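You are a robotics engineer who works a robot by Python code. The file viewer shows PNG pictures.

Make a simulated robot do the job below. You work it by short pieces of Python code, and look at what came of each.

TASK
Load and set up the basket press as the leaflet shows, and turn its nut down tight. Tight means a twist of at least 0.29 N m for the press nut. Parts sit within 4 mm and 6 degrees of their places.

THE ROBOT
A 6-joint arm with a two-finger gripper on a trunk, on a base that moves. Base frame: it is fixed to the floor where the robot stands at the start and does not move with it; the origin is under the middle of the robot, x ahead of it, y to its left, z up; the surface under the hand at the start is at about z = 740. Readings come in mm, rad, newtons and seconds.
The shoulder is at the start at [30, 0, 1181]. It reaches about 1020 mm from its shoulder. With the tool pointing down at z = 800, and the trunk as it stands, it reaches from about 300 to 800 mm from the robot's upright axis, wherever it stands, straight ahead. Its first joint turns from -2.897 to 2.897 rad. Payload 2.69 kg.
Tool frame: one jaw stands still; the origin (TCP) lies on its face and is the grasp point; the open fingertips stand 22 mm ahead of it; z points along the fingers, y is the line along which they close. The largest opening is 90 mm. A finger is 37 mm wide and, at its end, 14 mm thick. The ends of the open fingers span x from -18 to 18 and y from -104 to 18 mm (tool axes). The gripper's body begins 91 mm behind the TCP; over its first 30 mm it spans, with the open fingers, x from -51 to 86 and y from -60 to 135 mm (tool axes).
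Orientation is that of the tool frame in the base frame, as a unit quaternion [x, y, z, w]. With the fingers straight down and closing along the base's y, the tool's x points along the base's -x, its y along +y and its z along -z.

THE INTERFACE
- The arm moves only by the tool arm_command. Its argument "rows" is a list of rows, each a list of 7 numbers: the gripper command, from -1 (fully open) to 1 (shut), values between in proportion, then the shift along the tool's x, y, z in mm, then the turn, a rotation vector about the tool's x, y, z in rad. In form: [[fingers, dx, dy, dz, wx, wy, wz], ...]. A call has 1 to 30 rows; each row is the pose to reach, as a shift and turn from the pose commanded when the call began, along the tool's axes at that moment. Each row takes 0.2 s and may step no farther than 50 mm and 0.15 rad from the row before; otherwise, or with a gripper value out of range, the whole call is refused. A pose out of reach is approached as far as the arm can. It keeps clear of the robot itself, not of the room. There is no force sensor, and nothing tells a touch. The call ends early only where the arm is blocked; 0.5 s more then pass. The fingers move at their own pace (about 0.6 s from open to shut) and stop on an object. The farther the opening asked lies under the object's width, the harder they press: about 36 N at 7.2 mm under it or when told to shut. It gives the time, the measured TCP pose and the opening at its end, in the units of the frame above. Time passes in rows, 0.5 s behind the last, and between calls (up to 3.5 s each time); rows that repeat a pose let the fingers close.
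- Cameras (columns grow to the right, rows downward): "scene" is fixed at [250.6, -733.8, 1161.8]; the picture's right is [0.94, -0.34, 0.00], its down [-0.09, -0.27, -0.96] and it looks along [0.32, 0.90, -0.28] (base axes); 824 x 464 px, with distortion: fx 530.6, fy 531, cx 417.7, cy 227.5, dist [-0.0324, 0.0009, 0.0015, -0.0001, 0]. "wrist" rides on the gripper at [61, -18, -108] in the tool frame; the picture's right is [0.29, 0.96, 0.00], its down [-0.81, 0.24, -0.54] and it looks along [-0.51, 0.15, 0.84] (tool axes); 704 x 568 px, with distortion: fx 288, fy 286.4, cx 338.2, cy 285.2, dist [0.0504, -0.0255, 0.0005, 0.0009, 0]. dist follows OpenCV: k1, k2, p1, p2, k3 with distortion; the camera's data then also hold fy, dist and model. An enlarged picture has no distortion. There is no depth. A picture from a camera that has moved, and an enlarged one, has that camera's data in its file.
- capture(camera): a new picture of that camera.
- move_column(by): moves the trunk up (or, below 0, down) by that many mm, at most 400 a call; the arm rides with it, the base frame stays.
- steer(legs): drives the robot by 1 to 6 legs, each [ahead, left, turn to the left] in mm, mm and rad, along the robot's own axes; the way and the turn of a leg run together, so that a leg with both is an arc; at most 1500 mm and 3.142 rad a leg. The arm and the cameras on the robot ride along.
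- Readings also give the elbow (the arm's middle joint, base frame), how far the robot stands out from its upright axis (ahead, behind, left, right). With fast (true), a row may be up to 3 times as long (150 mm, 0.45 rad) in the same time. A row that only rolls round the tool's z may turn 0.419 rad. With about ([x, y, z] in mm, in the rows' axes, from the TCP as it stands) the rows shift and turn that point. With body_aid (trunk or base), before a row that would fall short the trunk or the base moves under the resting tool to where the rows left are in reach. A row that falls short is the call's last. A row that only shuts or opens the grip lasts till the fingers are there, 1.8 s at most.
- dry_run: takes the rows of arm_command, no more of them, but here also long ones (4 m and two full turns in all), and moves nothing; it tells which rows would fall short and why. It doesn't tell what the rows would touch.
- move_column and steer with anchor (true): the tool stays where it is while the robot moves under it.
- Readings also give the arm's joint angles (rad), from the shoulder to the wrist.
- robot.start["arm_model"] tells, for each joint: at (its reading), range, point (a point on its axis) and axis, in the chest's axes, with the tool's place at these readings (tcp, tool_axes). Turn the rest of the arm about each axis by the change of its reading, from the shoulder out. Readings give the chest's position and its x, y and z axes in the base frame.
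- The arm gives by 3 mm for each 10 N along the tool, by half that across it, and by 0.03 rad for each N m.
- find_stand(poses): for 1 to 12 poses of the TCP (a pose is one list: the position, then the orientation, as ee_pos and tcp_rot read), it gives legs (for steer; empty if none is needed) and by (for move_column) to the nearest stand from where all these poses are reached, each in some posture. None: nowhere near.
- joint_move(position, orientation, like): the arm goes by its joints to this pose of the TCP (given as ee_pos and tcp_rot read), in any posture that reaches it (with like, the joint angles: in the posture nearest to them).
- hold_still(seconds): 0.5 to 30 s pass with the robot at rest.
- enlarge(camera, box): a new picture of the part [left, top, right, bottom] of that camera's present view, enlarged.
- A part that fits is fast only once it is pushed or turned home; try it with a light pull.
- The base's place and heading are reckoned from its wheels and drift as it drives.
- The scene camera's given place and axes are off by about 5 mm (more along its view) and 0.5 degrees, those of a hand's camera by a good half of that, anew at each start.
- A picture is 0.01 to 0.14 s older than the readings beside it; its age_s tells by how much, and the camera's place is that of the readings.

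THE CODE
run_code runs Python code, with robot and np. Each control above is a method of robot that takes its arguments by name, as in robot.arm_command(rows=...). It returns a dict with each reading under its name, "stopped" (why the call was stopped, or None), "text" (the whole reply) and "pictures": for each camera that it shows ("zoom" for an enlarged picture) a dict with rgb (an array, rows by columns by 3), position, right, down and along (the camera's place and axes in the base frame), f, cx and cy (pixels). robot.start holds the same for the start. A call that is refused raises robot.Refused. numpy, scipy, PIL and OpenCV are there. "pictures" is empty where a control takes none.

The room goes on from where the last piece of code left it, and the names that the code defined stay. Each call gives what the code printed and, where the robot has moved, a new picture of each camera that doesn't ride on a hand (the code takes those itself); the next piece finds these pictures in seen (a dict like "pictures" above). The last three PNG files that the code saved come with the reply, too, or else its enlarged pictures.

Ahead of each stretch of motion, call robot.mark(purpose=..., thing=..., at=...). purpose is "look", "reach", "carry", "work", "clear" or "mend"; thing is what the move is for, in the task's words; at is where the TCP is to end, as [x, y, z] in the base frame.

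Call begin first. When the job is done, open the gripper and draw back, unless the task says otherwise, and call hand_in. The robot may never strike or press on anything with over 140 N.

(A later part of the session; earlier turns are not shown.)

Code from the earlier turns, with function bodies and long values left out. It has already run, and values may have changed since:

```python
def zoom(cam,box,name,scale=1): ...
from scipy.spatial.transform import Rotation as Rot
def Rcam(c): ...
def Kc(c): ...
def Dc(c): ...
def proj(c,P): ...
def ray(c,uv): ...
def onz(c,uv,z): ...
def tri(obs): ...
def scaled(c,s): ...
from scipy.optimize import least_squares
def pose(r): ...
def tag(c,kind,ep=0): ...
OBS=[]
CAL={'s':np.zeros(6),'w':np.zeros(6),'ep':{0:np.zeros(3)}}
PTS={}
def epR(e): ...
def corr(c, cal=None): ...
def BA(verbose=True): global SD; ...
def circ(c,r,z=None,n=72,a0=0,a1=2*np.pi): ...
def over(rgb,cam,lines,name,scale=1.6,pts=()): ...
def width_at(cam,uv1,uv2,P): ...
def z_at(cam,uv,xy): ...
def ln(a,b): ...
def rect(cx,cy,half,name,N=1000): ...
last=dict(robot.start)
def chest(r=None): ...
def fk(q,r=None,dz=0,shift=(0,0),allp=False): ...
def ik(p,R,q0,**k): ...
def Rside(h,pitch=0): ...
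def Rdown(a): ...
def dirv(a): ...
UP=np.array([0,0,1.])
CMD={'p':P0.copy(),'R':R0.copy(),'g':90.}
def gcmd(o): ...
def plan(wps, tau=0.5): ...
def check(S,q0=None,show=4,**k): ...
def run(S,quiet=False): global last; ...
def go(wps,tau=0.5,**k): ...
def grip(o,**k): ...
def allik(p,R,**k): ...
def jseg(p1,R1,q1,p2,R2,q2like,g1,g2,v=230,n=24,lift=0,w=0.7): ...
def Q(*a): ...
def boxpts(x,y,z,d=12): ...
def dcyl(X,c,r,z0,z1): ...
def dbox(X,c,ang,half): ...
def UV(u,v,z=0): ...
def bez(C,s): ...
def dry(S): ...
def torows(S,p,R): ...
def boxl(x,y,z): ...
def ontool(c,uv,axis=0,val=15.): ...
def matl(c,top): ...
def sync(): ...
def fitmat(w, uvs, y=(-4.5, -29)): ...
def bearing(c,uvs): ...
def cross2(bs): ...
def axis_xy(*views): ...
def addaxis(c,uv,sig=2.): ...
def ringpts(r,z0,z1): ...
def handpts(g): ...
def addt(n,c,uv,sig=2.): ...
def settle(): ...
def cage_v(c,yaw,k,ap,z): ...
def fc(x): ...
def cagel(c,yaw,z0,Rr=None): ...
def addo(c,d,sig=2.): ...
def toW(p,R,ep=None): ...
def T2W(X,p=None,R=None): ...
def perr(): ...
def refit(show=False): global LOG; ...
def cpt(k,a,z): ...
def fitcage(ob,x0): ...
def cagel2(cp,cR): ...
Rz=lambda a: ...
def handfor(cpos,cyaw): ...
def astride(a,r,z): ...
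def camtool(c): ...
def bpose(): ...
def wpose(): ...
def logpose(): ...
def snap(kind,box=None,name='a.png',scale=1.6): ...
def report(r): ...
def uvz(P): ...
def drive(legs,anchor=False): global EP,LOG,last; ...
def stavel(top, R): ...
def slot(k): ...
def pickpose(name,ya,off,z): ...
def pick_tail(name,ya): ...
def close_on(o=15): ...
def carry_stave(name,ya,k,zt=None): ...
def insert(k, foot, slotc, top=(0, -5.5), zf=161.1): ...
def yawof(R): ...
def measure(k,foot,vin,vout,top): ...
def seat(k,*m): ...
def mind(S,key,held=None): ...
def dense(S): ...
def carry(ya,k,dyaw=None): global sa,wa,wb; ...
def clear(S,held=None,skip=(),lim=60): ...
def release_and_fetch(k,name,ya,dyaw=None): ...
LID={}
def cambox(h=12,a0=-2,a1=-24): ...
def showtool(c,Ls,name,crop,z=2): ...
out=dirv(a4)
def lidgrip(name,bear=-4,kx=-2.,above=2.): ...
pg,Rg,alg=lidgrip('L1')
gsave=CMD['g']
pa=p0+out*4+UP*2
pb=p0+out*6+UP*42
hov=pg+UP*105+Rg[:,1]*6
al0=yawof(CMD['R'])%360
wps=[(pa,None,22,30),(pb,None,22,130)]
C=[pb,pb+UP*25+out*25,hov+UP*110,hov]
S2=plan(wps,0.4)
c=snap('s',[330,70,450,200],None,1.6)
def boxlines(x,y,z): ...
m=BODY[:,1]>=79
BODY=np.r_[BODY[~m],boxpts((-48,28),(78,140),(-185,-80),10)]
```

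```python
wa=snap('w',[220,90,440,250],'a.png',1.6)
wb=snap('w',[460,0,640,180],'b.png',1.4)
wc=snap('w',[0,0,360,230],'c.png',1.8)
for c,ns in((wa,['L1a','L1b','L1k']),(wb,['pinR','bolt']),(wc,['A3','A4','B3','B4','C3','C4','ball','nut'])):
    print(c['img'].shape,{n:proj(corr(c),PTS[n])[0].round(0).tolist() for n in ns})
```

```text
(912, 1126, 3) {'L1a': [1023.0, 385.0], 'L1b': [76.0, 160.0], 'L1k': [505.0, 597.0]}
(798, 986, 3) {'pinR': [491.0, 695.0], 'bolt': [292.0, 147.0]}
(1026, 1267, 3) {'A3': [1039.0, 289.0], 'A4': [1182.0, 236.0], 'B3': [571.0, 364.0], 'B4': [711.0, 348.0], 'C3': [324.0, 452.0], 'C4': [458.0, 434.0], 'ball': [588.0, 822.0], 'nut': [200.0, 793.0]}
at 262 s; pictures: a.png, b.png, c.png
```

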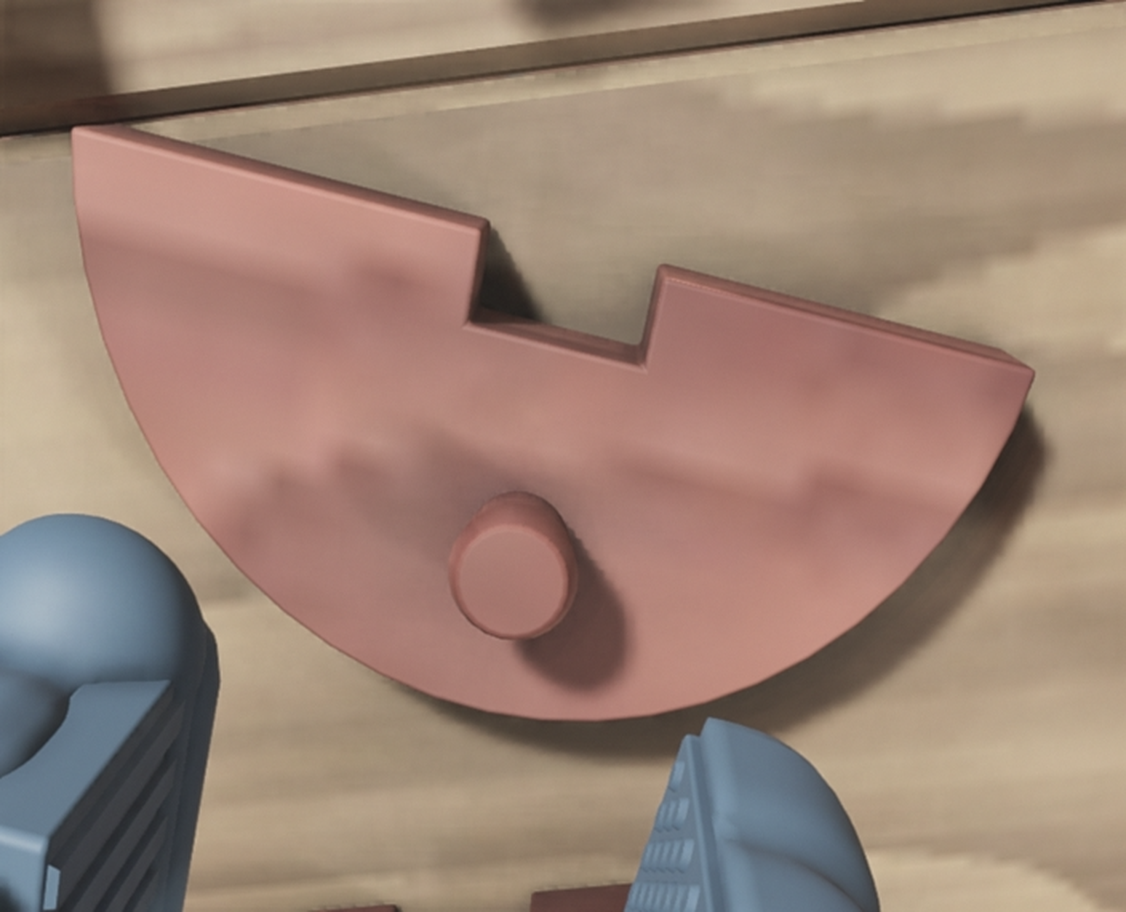

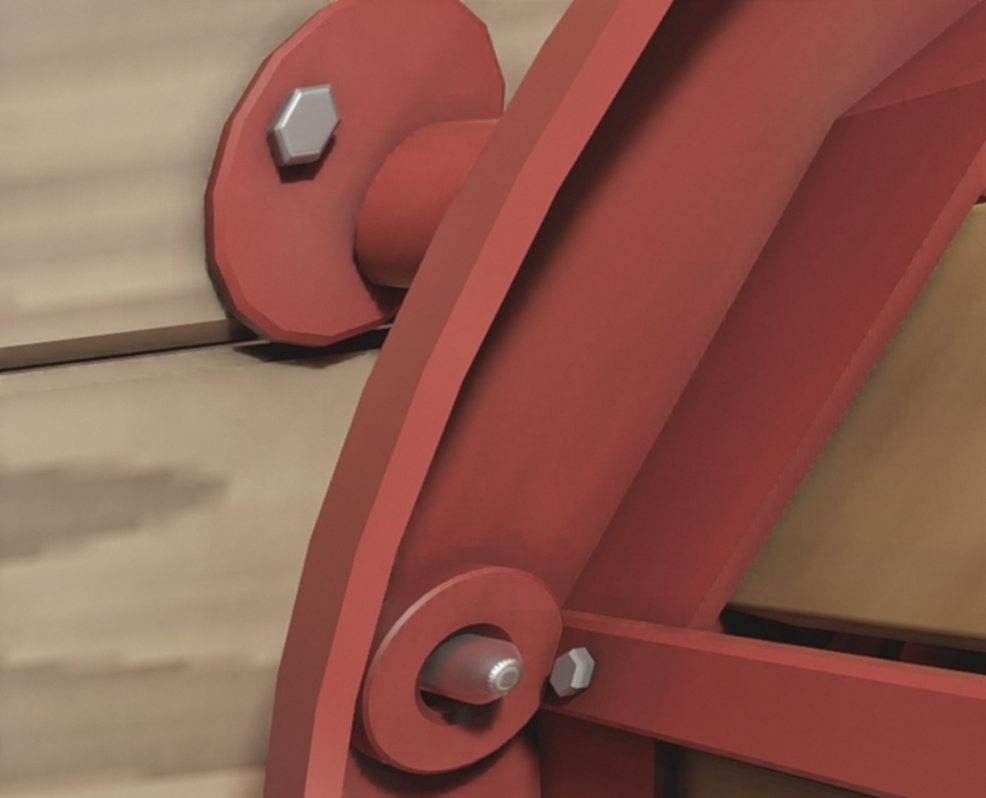

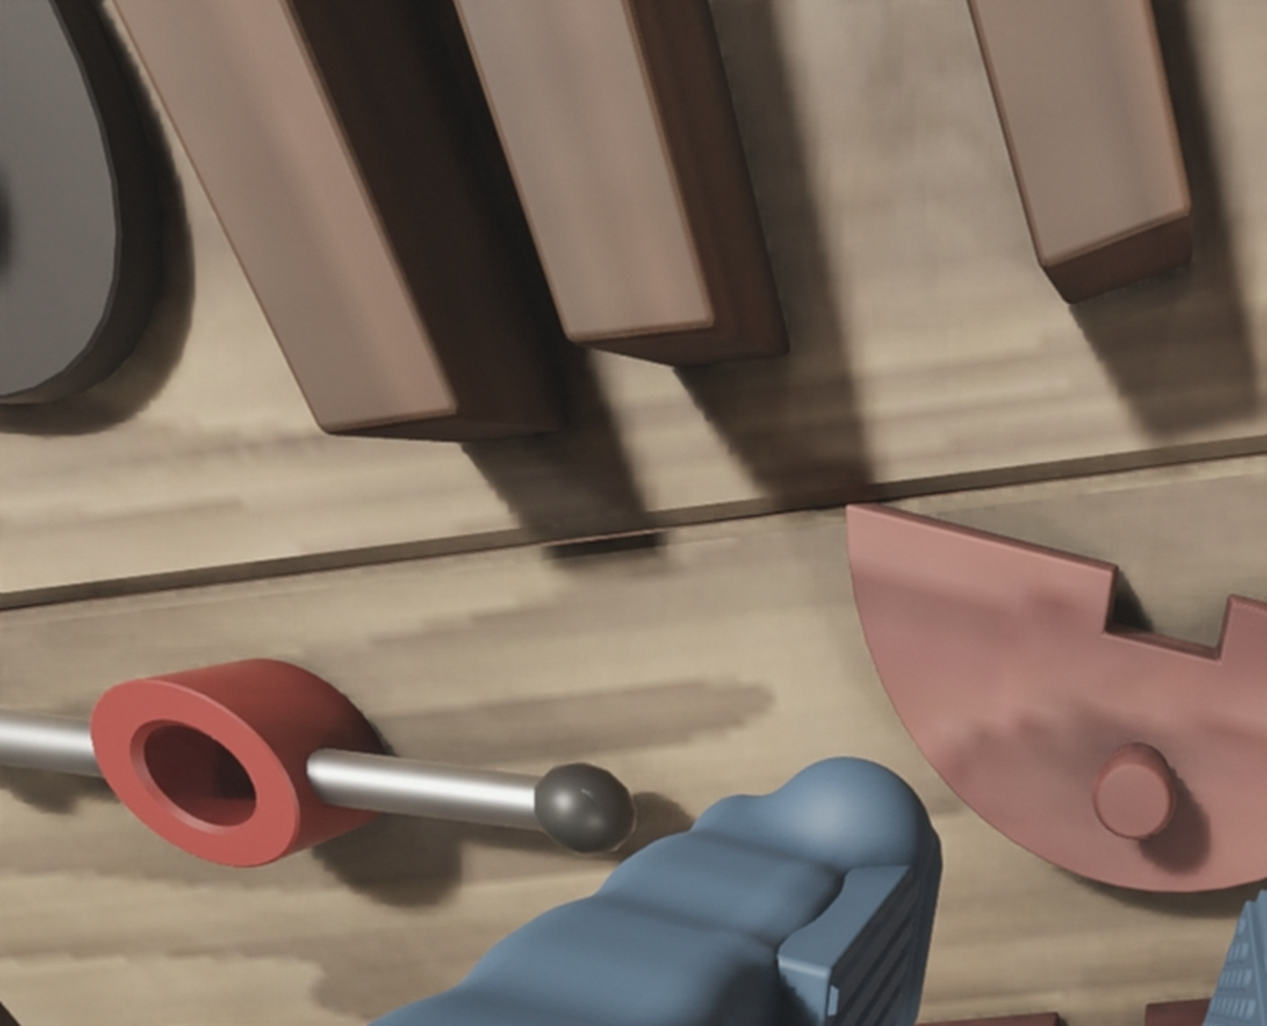

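```python
addo(wa,{'L1a':(1034,372),'L1b':(73,130),'L1k':(512,580)},4.)
addo(wb,{'pinR':(508,679),'bolt':(305,122)},4.)
addo(wc,{'A3':(1040,265),'A4':(1189,211),'B3':(567,340),'B4':(714,325),'C3':(322,430),'C4':(456,411),'ball':(584,808),'nut':(194,774)},4.)
BA()
robot.mark(purpose='reach',thing='half lid',at=[float(x) for x in pg])
r=drive([[91,-431,0]],True)
print(wpose(),last['joint angles'])
wa=snap('w',[220,90,440,250],'a.png',1.6)
wb=snap('w',[460,0,640,180],'b.png',1.4)
wc=snap('w',[0,0,360,230],'c.png',1.8)
for c,ns in((wa,['L1a','L1b','L1k']),(wb,['pinR','bolt']),(wc,['A3','A4','B3','B4','C3','C4','ball','nut'])):
    print(c['img'].shape,{n:proj(corr(c),PTS[n])[0].round(0).tolist() for n in ns})
```

```text
L1a [-11.4  13.4]; L1b [ 3.3 30.2]; L1k [-6.6 17.1]; 
pinR [-17.2  16.3]; bolt [-13.3  25.2]; 
A3 [-1.5 23.5]; A4 [-6.9 25.5]; B3 [ 4.2 23.5]; B4 [-3. 23.]; C3 [ 2.3 22. ]; C4 [ 2.1 22.7]; ball [ 4.1 14.3]; nut [ 6.2 19.1]; 
scene [ 0.48 -0.06  0.21] [ 0.81  1.51 -9.04] sd [0.03 0.03 0.03] [0.58 0.54 0.52]
wrist [ 0.02  0.02 -0.02] [-2.57  1.59 -1.94] sd [0.03 0.03 0.03] [0.26 0.27 0.33]
ep 1 [0.81 0.8 ] -0.027583976306846336 [0.26 0.62] 0.05084767574560214
ep 2 [ 1.22 -0.43] 0.24094211567612184 [0.27 0.52] 0.04173128889243894
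rms 0.5606900680952278 0.9357857123494809
  big ax0 w (12, 333) [-1.41  7.88]
  big hinge s (212, 569) [6.08 1.87]
  big padL s (609, 657) [5.34 0.19]
time: 271.4
ee_pos: [604.0, 55.5, 888.5]
tcp_rot: [0.078, 0.997, 0.001, 0.001]
grip_width: 39.8
joint angles: [-0.152, 0.714, 0.0, 2.046, 0.002, 0.377, 0.3]
elbow: [427.5, 28.0, 1461.1]
trunk travel left (down, up): [-250.0, 290.0]
robot x, y, heading: [104.6, -12.0, -0.008]
stands out: [582.0, 270.0, 270.0, 270.0]
chest position: [108.2, -13.3, 1180.6]
chest axes: [[1.0, -0.0061, -0.0035], [0.0061, 1.0, -0.0002], [0.0035, 0.0002, 1.0]]
(array([605.13,  57.12, 888.86]), array([[-0.99,  0.15,  0.  ],
       [ 0.15,  0.99,  0.  ],
       [-0.  ,  0.  , -1.  ]])) [-0.152, 0.714, 0.0, 2.046, 0.002, 0.377, 0.3]
(912, 1126, 3) {'L1a': [1031.0, 381.0], 'L1b': [81.0, 147.0], 'L1k': [512.0, 589.0]}
(798, 986, 3) {'pinR': [499.0, 690.0], 'bolt': [300.0, 138.0]}
(1026, 1267, 3) {'A3': [1043.0, 280.0], 'A4': [1188.0, 228.0], 'B3': [575.0, 354.0], 'B4': [717.0, 339.0], 'C3': [330.0, 442.0], 'C4': [463.0, 424.0], 'ball': [591.0, 815.0], 'nut': [203.0, 783.0]}
at 271 s; pictures: scene, a.png, b.png, c.png
```

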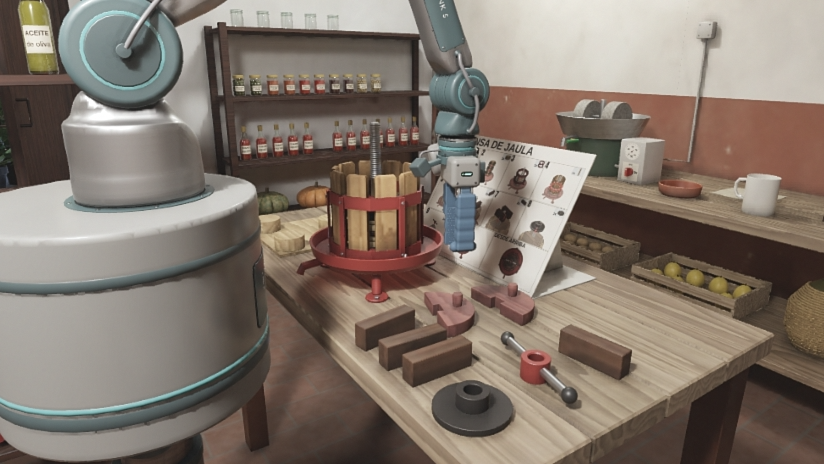

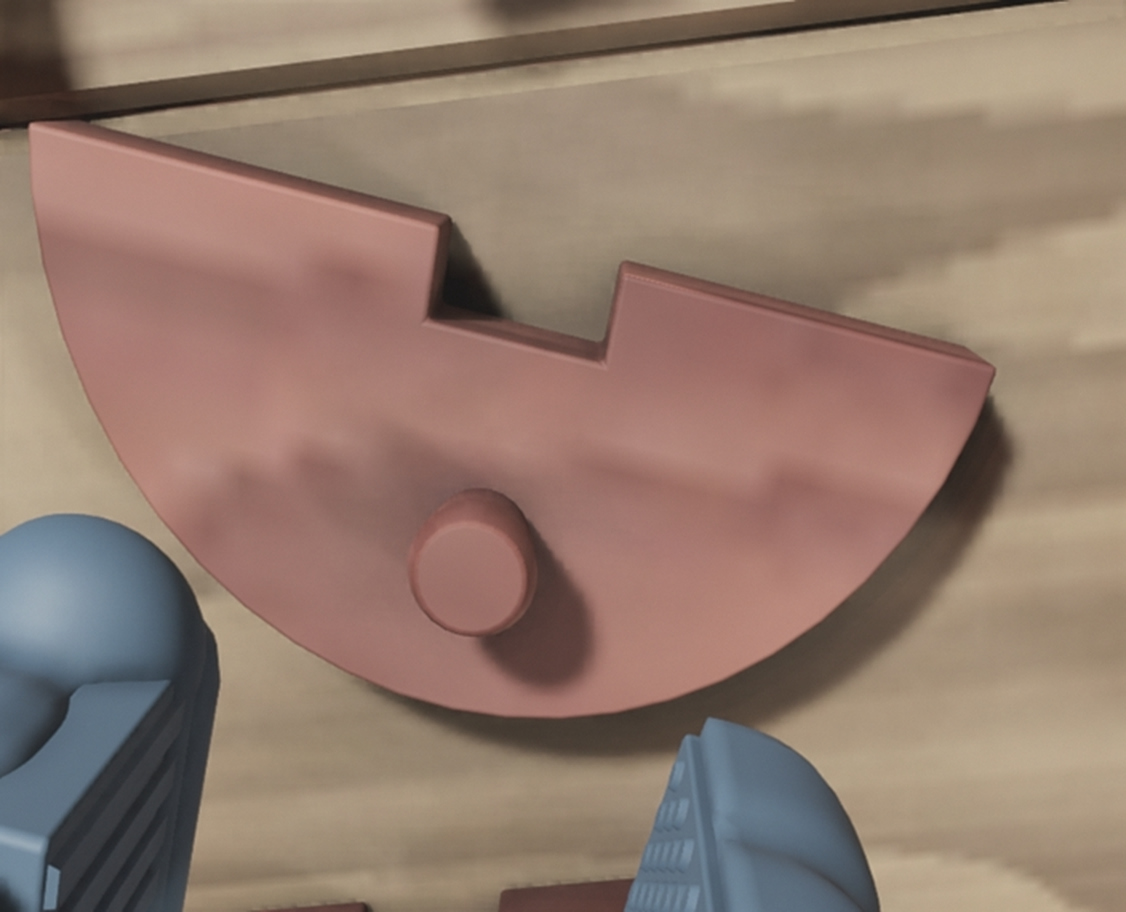

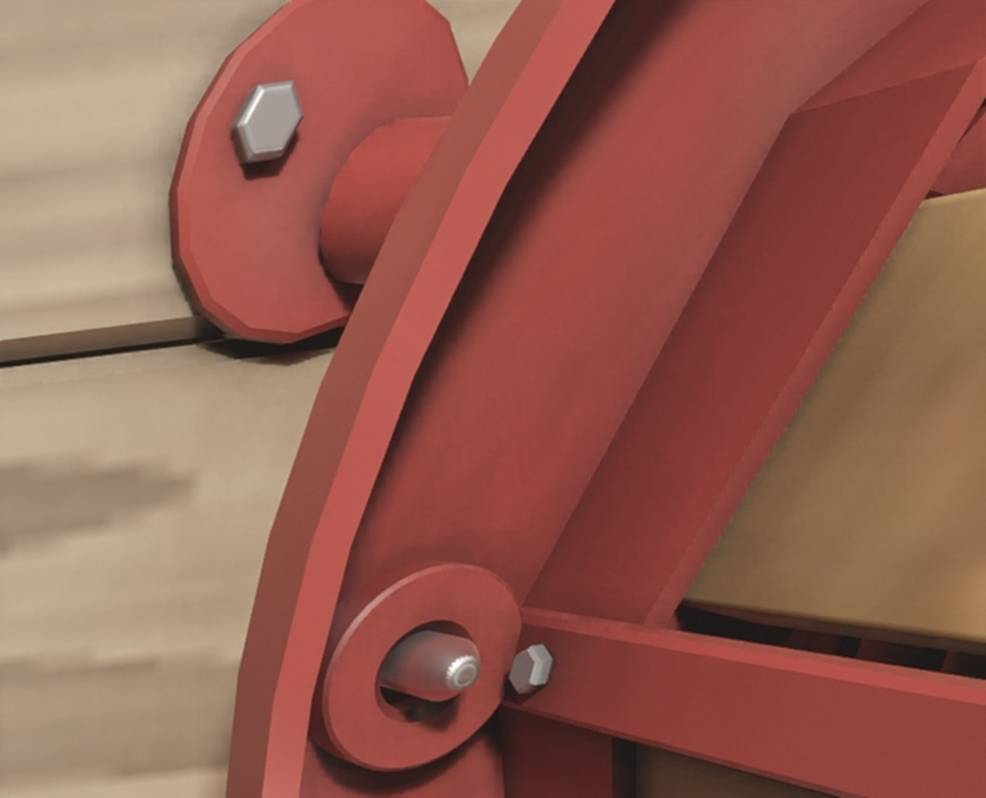

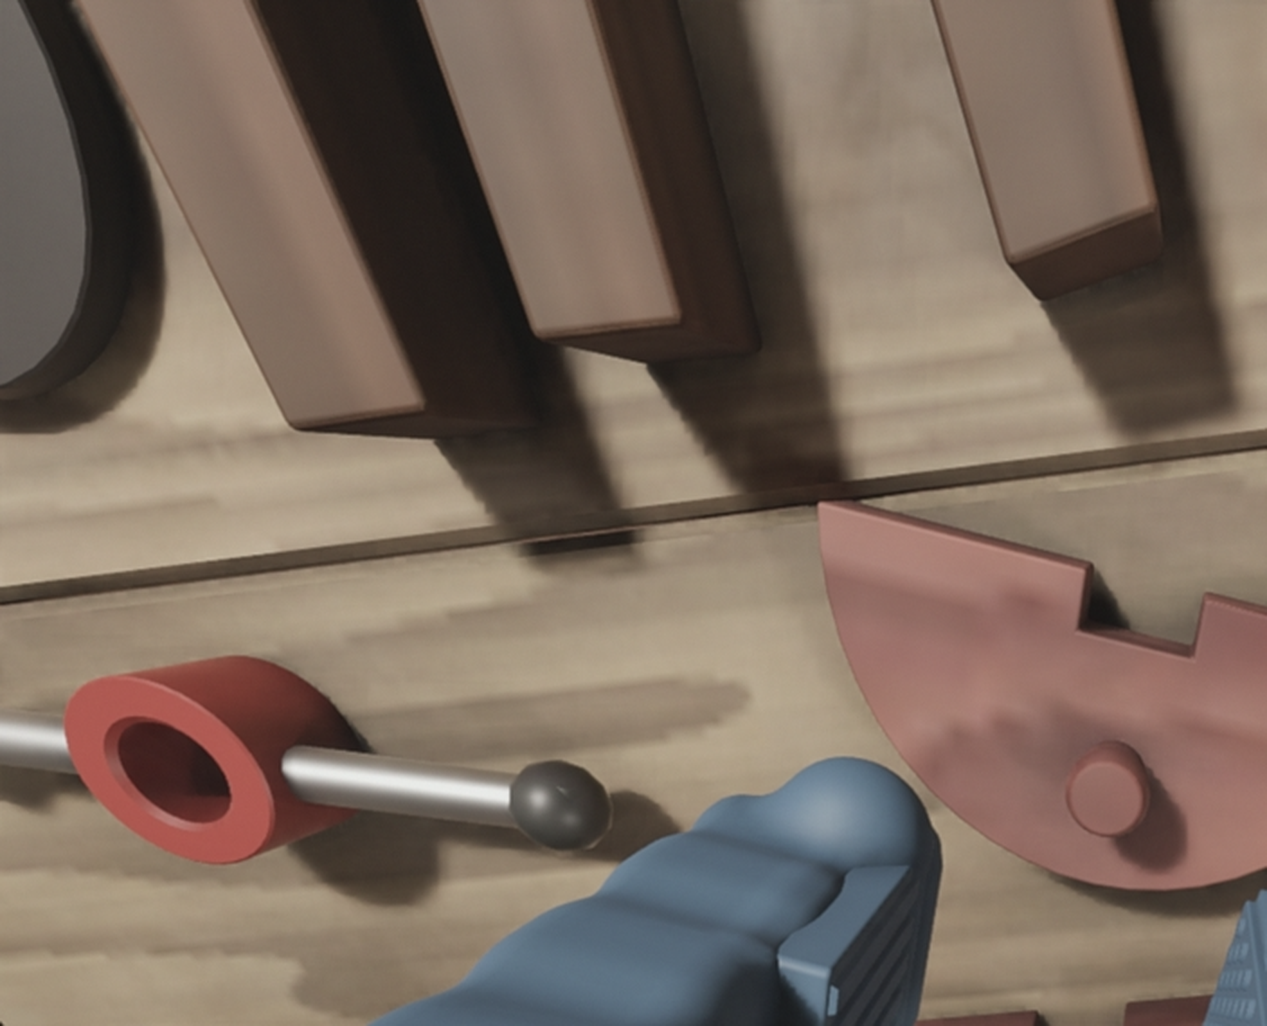

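```python
OBS[-13:]=[]   # drop the far-stretched epoch-2 looks
addo(wa,{'L1a':(995,368),'L1b':(30,125),'L1k':(472,577)},3.)
addo(wb,{'pinR':(465,675),'bolt':(267,119)},3.)
addo(wc,{'A3':(1009,262),'A4':(1157,207),'B3':(534,335),'B4':(681,320),'C3':(291,426),'C4':(424,408),'ball':(560,805),'nut':(168,770)},3.)
BA(); refit(True)
print(wpose(),CMD)
cc=corr(wa)
for n,uv,z in (('L1k',(472,577),782.2),('L1a',(995,368),759.7),('L1b',(30,125),759.7)): print(n,onz(cc,[uv],z),PTS[n])
print(onz(cc,[(450,220),(429,320),(606,364),(625,265)],759.7))
```

```text
L1a [36.  13.4]; L1b [50.8 22.3]; L1k [40.2 12.4]; 
pinR [34.4 15.4]; bolt [33.2 19. ]; 
A3 [34.2 17.9]; A4 [31.5 20.5]; B3 [41.4 18.8]; B4 [36.3 19.2]; C3 [38.9 16.4]; C4 [39.3 16.1]; ball [30.6  9.7]; nut [35.3 13.3]; 
scene [ 0.48 -0.05  0.21] [ 0.96  1.52 -8.95] sd [0.03 0.03 0.03] [0.58 0.54 0.52]
wrist [ 0.02  0.01 -0.01] [-2.58  1.54 -1.88] sd [0.03 0.03 0.03] [0.26 0.27 0.35]
ep 1 [0.74 1.  ] -0.042838821068676126 [0.27 0.64] 0.0521281583262095
ep 2 [-1.98  2.96] -0.07608952914806132 [1.39 1.55] 0.1403929160364015
ep 3 [2.84 4.73] 0.3524938947181741 [0.27 1.02] 0.09647419163620677
rms 0.5750061473900874 0.8873123261143232
  big ax0 w (12, 333) [-1.41  7.86]
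  big pinL w (531, 275) [0.96 6.  ]
  big hinge s (212, 569) [6.04 1.86]
refit [ 0.   -0.    0.11] [1.5  6.33 0.  ] now err [ 0. -0.  0.] [ 0. -0.  0.]
(array([606.63,  63.45, 888.86]), array([[-0.99,  0.15,  0.  ],
       [ 0.15,  0.99,  0.  ],
       [-0.  ,  0.  , -1.  ]])) {'p': array([606.63,  63.45, 888.86]), 'R': array([[-0.99,  0.15,  0.  ],
       [ 0.15,  0.99,  0.  ],
       [-0.  ,  0.  , -1.  ]]), 'g': np.float64(40.00000000000004)}
L1k [[604.15  41.24 782.2 ]] [603.83  41.04 782.17]
L1a [[569.02 113.97 759.7 ]] [568.82 113.73 759.8 ]
L1b [[558.03 -25.48 759.7 ]] [558.07 -25.13 759.73]
[[561.27  32.42 759.7 ]
 [574.44  30.49 759.7 ]
 [576.63  56.85 759.7 ]
 [563.36  57.7  759.7 ]]
at 271 s; pictures: none, as the robot has not moved
```

```python
c=snap('s',[405,130,495,260],'a.png',1.7)
c2=snap('s',[405,145,465,195],'b.png',1.5)
print(c['img'].shape,c2['img'].shape)
for n in ['hinge','hingeP','padL','padR']: print(n,proj(corr(c),T2W(PTS[n]))[0].round(0))
print(proj(corr(c2),T2W([[60.4,-20.8,-110.5],[48,-27,-113],[55,-4,-113],[70,-33,-101],[77,-10,-101],[23,-61,-91],[23,22,-91]])).round(0))
```

```text
(782, 1401, 3) (690, 1236, 3)
hinge [834. 369.]
hingeP [738. 377.]
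padL [679. 688.]
padR [780. 682.]
[[466. 382.]
 [580. 367.]
 [481. 333.]
 [405. 486.]
 [310. 448.]
 [858. 606.]
 [689. 461.]]
at 271 s; pictures: a.png, b.png
```

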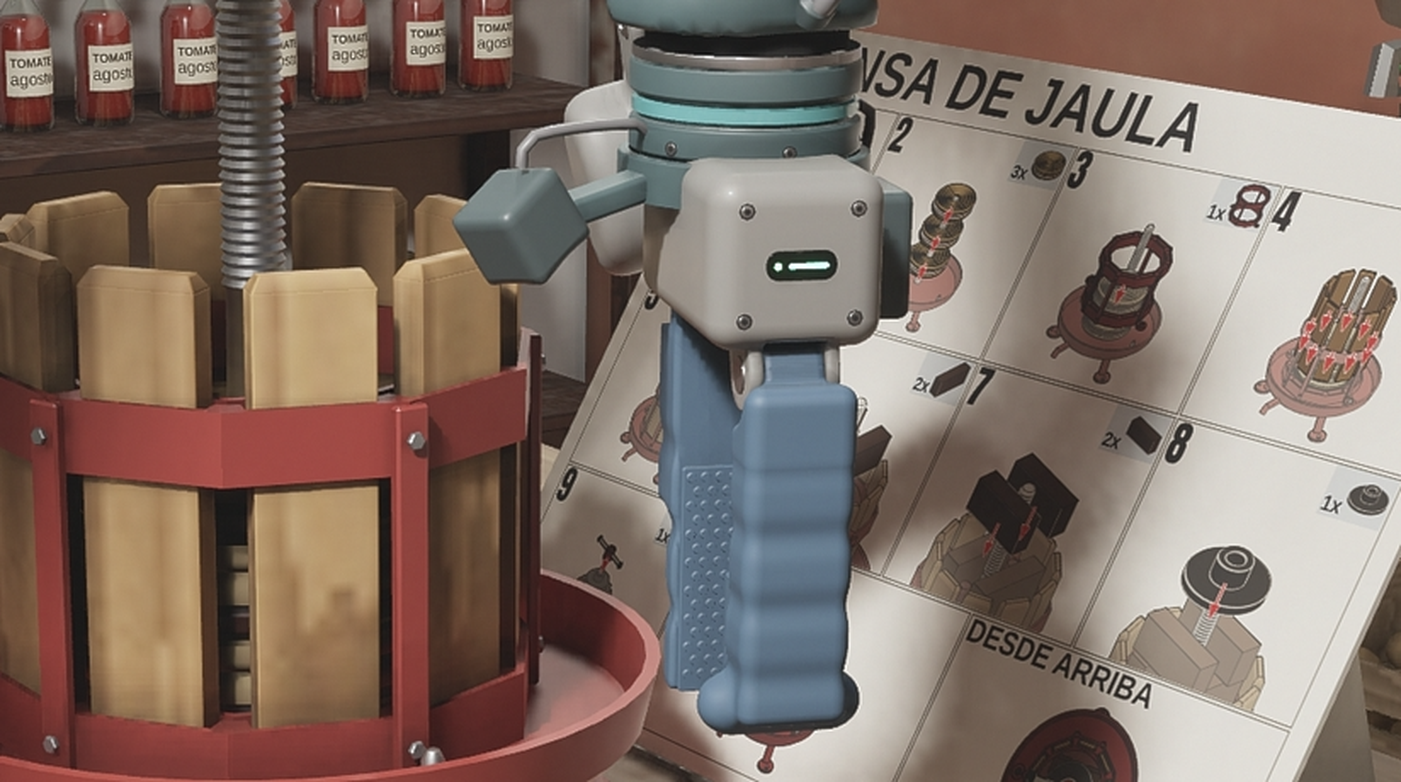

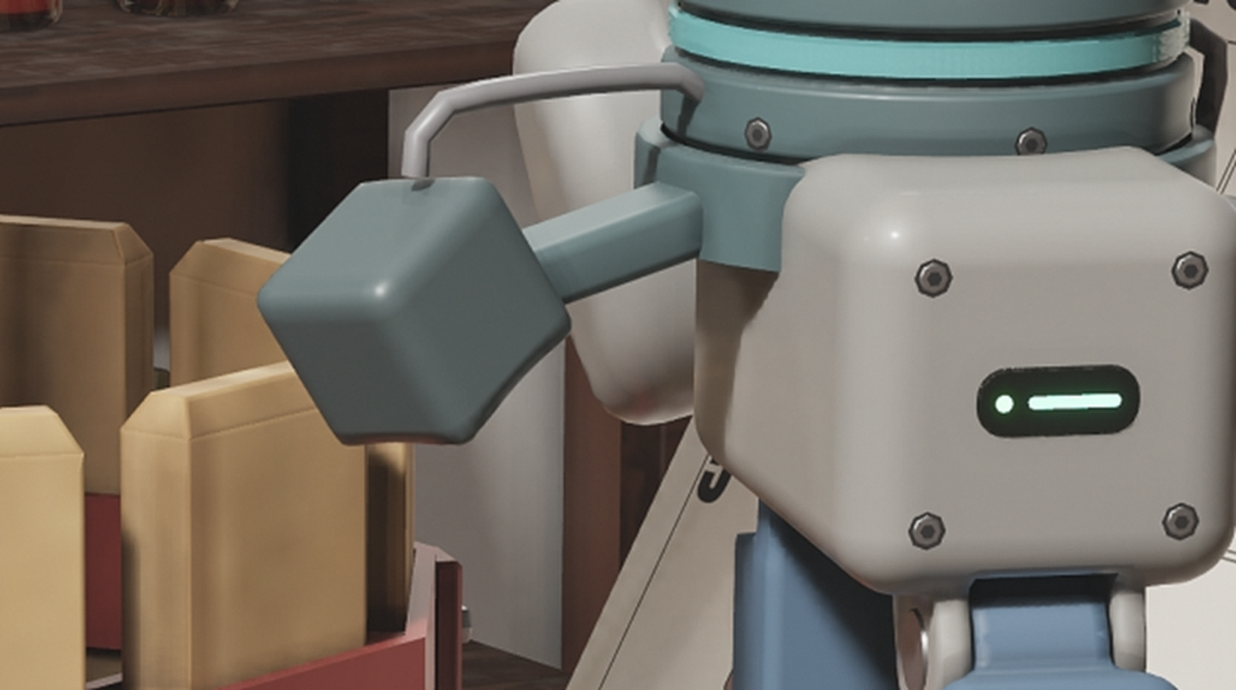

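```python
PTS['L1k'][:2]=[604.1,41.2]
LID['L1']=((563.5,44.2),175.5)
pg,Rg,alg=lidgrip('L1',bear=-4,kx=-2,above=1.5); y=Rg[:,1]
S=plan([(pg+y*3.5+UP*25,Rg,34,150),(pg+y*2.5,Rg,32,60),(pg+y*0.4,Rg,26,12)],0.35)
check(S,show=0);clear(S,lim=50)
robot.mark(purpose='reach',thing='half lid',at=[float(x) for x in pg])
run(S); settle()
w1=snap('w',[200,120,480,400],'a.png',1.5)
s1=snap('s',[415,255,505,335],'b.png',1.5)
k=PTS['L1k']
print(proj(corr(w1),k), ontool(w1,[(500,500)],2,1.5))
```

```text
rows 8 worst 0.0 max joint step 0.06
{'tray': (39.7, 7), 'table': (19.7, 7), 'stack': (40.2, 2), 'cage': (8.1, 2), 'placed': (14.6, 0)}
t 274.3 pos [602.99  49.64 784.2 ] err [-0.57 -1.45  0.53] rot err deg [-0.14  0.2  -0.13] grip 25.6 q [-0.13  0.95  1.98 -0.01  0.2   0.29] stopped None
[[482.78 458.9 ]] [[-8.14 -3.9   1.5 ]]
at 274 s; pictures: scene, a.png, b.png
```

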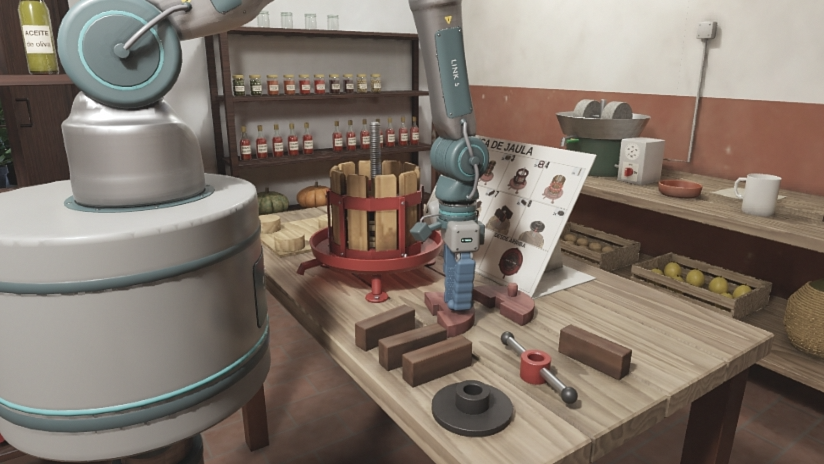

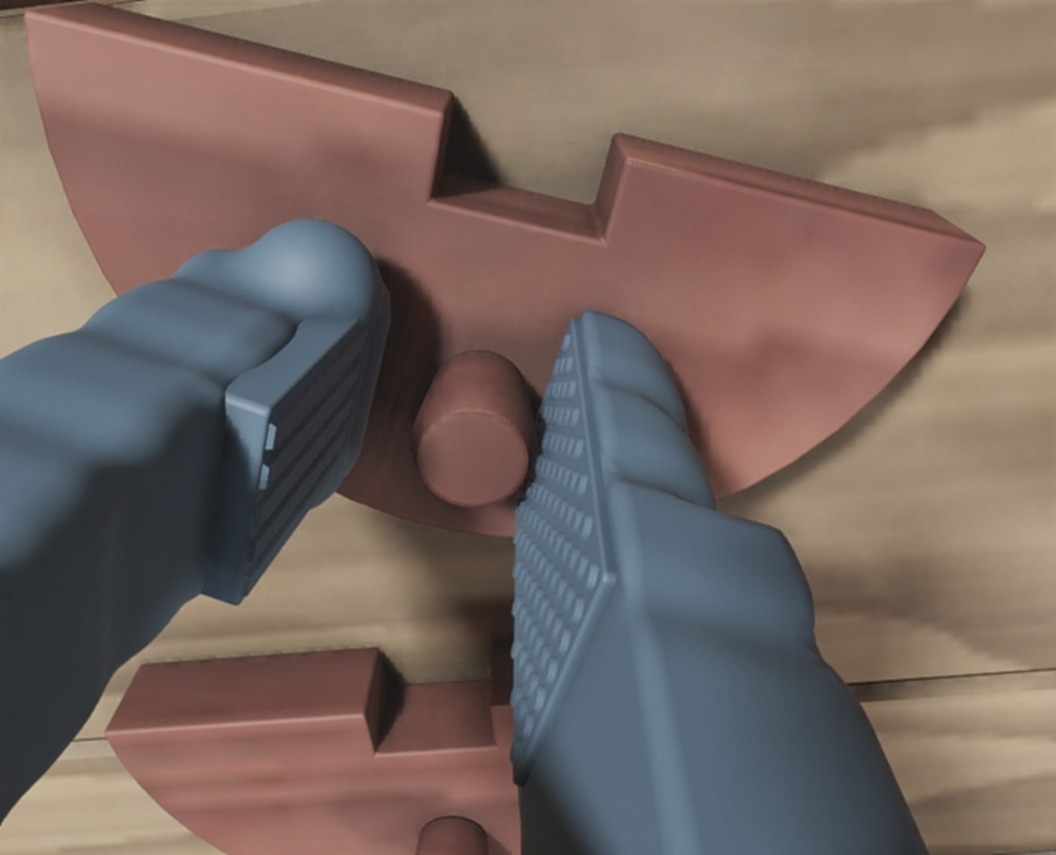

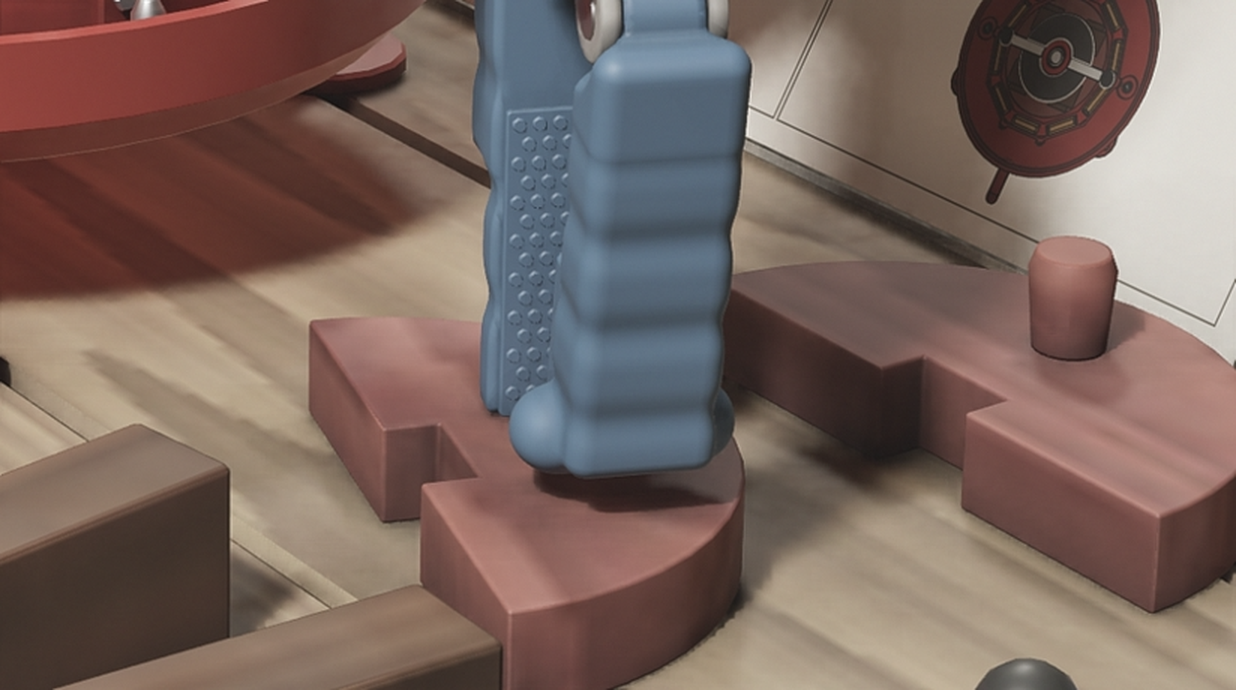

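```python
print(ontool(w1,[(472,457)],2,2.0))
grip(0)
SP=PTS['top'].copy(); U_=dirv(14);V_=dirv(104)
robot.mark(purpose='carry',thing='half lid',at=[float(SP[0]+40*U_[0]),float(SP[1]+40*U_[1]+9),945.])
p0=CMD['p'].copy()
go([(p0+UP*10,None,0,50),(p0+UP*45+np.array([3,-3,0]),None,0,120)],0.3); settle()
w1=snap('w',[200,120,480,400],'a.png',1.5)
s1=snap('s',[415,235,505,315],'b.png',1.5)
```

```text
[[-2.49 -9.76  2.  ]]
t 275.0 pos [604.    48.19 785.2 ] err [ 0.83 -2.09  1.24] rot err deg [0.12 0.11 0.01] grip 17.3 q [-0.12  0.96  1.98  0.    0.2   0.27] stopped None
t 276.2 pos [605.43  45.79 828.77] err [-0.73 -1.49 -0.18] rot err deg [-0.07  0.22 -0.03] grip 17.3 q [-0.12  0.85  2.02 -0.01  0.27  0.28] stopped None
at 276 s; pictures: scene, a.png, b.png
```

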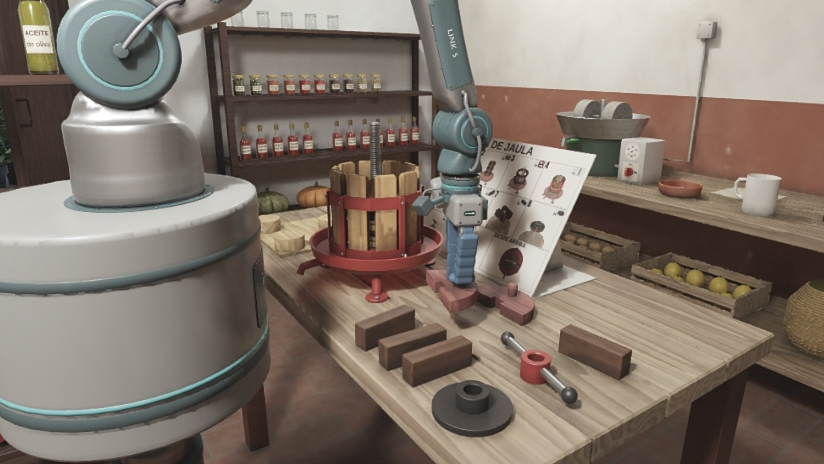

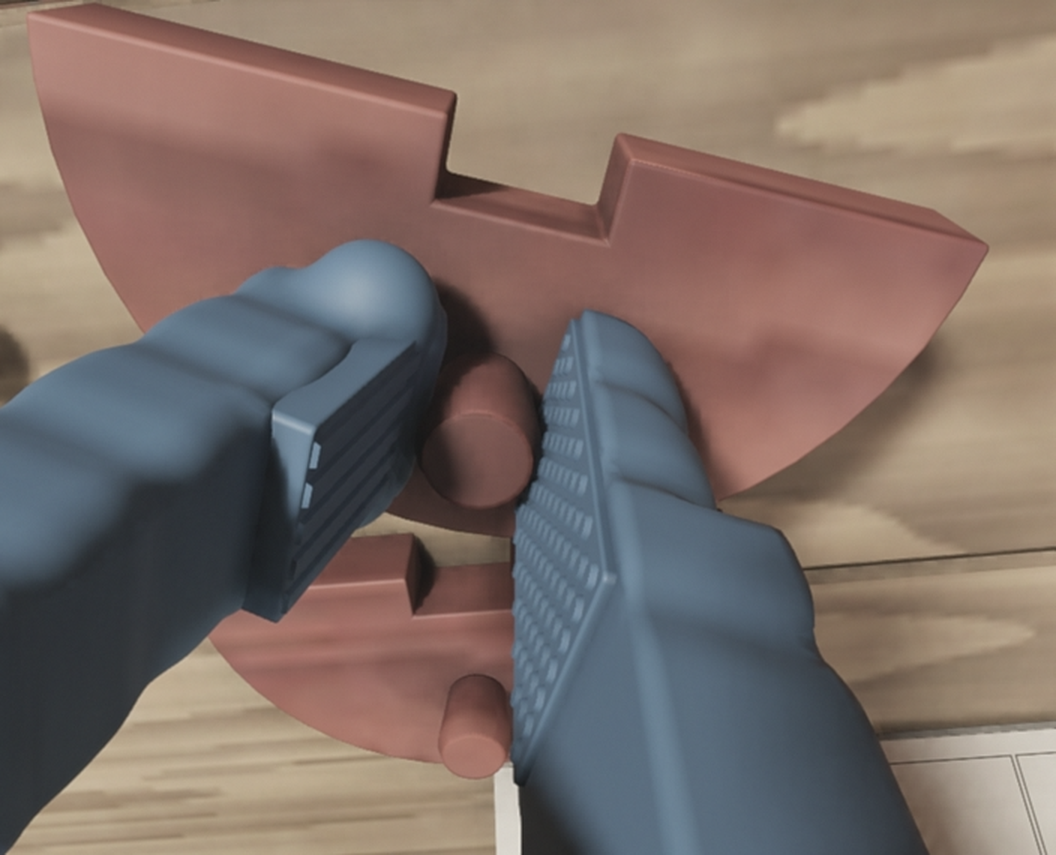

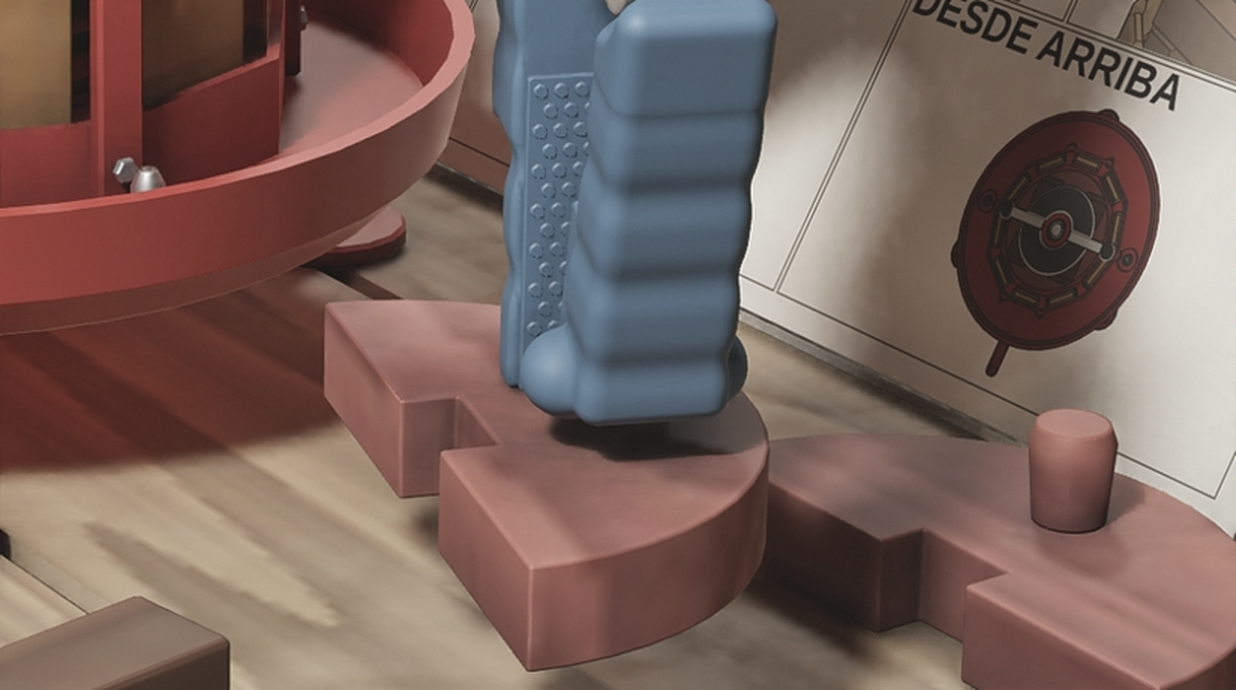

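```python
def toolcam(c):
    cc=corr(c);E,t=epR(CAL['ep'][c['ep']]);p=E@c['P']+t;R=E@c['R']
    o=dict(cc);o['position']=R.T@(cc['position']-p)
    for k in('right','down','along'): o[k]=R.T@np.array(cc[k])
    return o
def fitpose(cam,X,uv,p0,R0,prior=(50,50,50,1,1,1),sig=2.):
    X=np.array(X,float);uv=np.array(uv,float)
    def f(x): return np.r_[((proj(cam,p0+x[:3]+X@(Rot.from_rotvec(x[3:]).as_matrix()@R0).T)-uv)/sig).ravel(),x/np.array(prior)]
    s=least_squares(f,np.zeros(6),loss='soft_l1');x=s.x
    print('res px',(s.fun[:-6]*sig).reshape(-1,2).round(1).tolist(),'d',x[:3],np.degrees(x[3:]))
    return p0+x[:3],Rot.from_rotvec(x[3:]).as_matrix()@R0
LM={'l':(0,69.7,0),'r':(0,-69.7,0),'nl':(0,13,0),'nr':(0,-13,0),'il':(-13,13,0),'ir':(-13,-13,0),'k':(-40.6,0,22.4),'lb':(0,69.7,-20.6),'rb':(0,-69.7,-20.6),'nlb':(0,13,-20.6),'nrb':(0,-13,-20.6)}
def lidfit(c,d):
    R0=np.diag([1.,-1,-1])
    return fitpose(toolcam(c),[LM[k] for k in d],list(d.values()),np.array([38,-12,24.4]),R0,prior=(20,20,1.,.03,.03,1))
lp,lR=lidfit(w1,{'l':(28,17),'r':(989,247),'nl':(449,114),'nr':(633,161),'il':(433,203),'ir':(609,243),'k':(477,459),'lb':(97,4),'rb':(940,209),'nlb':(456,93),'nrb':(619,133)})
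print(lp,lR)
def lidpts():
    t=np.radians(np.linspace(90,270,37));o=np.c_[69.7*np.cos(t),69.7*np.sin(t)]
    e=np.r_[np.c_[np.zeros(10),np.linspace(-69.7,-13,10)],[[-6,-13],[-13,-13],[-13,-6],[-13,0],[-13,6],[-13,13],[-6,13]],np.c_[np.zeros(10),np.linspace(13,69.7,10)]]
    o=np.r_[o,e];return np.r_[np.c_[o,np.zeros(len(o))],np.c_[o,np.full(len(o),-20.6)]]
HL=lp+lidpts()@lR.T
def tool_for(op,oR,hp,hR):
    R=oR@hR.T;return op-R@hp,R
def Rzd(a): a=np.radians(a);return np.array([[np.cos(a),-np.sin(a),0],[np.sin(a),np.cos(a),0],[0,0,1]])
# tool kept upright: only the yaw of the lid in the hand is used
lyaw=np.degrees(np.arctan2(-lR[1,0],lR[0,0])); print('lid x in tool',lyaw)
def lidpose(N,off,zb,side=0.,c=None):
    c=SP if c is None else c
    R=Rdown(N-90-lyaw); o=np.array([c[0],c[1],zb+20.6])-dirv(N)*off+dirv(N+90)*side
    return o-R@lp,R
ph,Rh=lidpose(194,16,984); ps,Rs=lidpose(194,0.6,900.3); print(ph,ps,yawof(Rs))
p0=CMD['p'].copy();a0=yawof(CMD['R']);a1=yawof(Rh)
C=[p0,p0+UP*170+U_*12,ph-V_*170+U_*35+UP*25,ph-V_*40+U_*32+UP*8,ph]
wps=[(bez(C,s),Rdown(a0+(a1-a0)*min(1,s*1.3)),0,190) for s in np.linspace(0,1,21)[1:]]
S=plan(wps,0.5);check(S,show=4);o=clear(dense(S),HL,lim=60)
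print([round(mind([s],'placed',HL)) for s in S]);print([round(mind([s],'spindle',HL)) for s in S])
```

```text
res px [[2.4, -2.0], [2.5, -1.2], [0.8, 1.7], [-4.6, -2.4], [1.6, 5.0], [-4.7, 3.8], [0.0, -0.5], [-1.9, 0.2], [-1.0, 0.5], [4.3, 0.1], [-1.8, -1.7]] d [ 0.65  0.18 -1.19] [-0.51  0.63 -4.14]
[ 38.65 -11.82  23.21] [[ 1.   -0.07 -0.01]
 [-0.07 -1.   -0.01]
 [-0.01  0.01 -1.  ]]
lid x in tool 4.138322912863655
[ 575.79  302.42 1027.81] [560.85 298.69 944.11] 99.86167708713634
0 [606.  47. 836.] [-0.13  0.84  2.   -0.    0.3   0.28] err 0.0 elbow [ 462.   29. 1421.] wrist [ 607.   48. 1074.]
4 [620.  79. 952.] [-0.19  0.61  1.99 -0.    0.54  0.24] err 0.0 elbow [ 397.   36. 1490.] wrist [ 620.   79. 1190.]
8 [ 623.  188. 1027.] [-0.4   0.53  1.85 -0.    0.76  0.3 ] err 0.0 elbow [ 358.   78. 1510.] wrist [ 623.  188. 1265.]
12 [ 580.  297. 1029.] [-0.62  0.56  1.79 -0.    0.79  0.44] err 0.0 elbow [ 340.  129. 1503.] wrist [ 580.  297. 1267.]
13 [ 576.  302. 1028.] [-0.63  0.56  1.8  -0.    0.78  0.45] err 0.0 elbow [ 338.  132. 1503.] wrist [ 576.  302. 1266.]
rows 14 worst 0.0 max joint step 0.08
{'spindle': (9.1, 37), 'tray': (35.5, 4), 'table': (49.0, 0), 'stack': (49.1, 0), 'cage': (14.7, 2), 'placed': (4.5, 21)}
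[27, 25, 21, 35, 59, 44, 23, 4, 15, 19, 20, 18, 15, 14]
[106, 105, 101, 94, 85, 73, 65, 67, 52, 31, 22, 15, 9, 9]
at 276 s; pictures: none, as the robot has not moved
```

```python
C=[p0,p0+UP*230+U_*18-V_*8,ph-V_*215+U_*45+UP*45,ph-V_*50+U_*42+UP*12,ph]
wps=[(bez(C,s),Rdown(a0+(a1-a0)*min(1,s*1.3)),0,180) for s in np.linspace(0,1,25)[1:]]
S=plan(wps,0.6);check(S,show=0);o=clear(dense(S),HL,lim=60)
print([round(mind([s],'placed',HL)) for s in S]);print([round(mind([s],'spindle',HL)) for s in S])
assert o['placed'][0]>12 and o['spindle'][0]>7
run(S);settle()
w1=snap('w',[150,60,530,400],'a.png',1.6)
s1=snap('s',[330,95,450,195],'b.png',1.5)
w0=snap('w',None,'c.png',1.5)
```

```text
rows 16 worst 0.0 max joint step 0.08
{'spindle': (9.3, 43), 'tray': (38.4, 0), 'table': (48.2, 0), 'stack': (49.4, 0), 'cage': (16.5, 2), 'placed': (14.0, 45)}
[27, 27, 27, 36, 63, 72, 60, 45, 33, 33, 33, 29, 24, 19, 15, 14]
[107, 107, 107, 106, 103, 97, 93, 91, 90, 72, 47, 31, 23, 14, 9, 9]
t 279.9 pos [ 574.08  301.99 1026.83] err [-1.71 -0.43 -0.97] rot err deg [ 0.16 -0.08  0.09] grip 17.3 q [-0.62  0.54  1.83  0.    0.76  0.44] stopped None
at 280 s; pictures: scene, a.png, b.png, c.png
```

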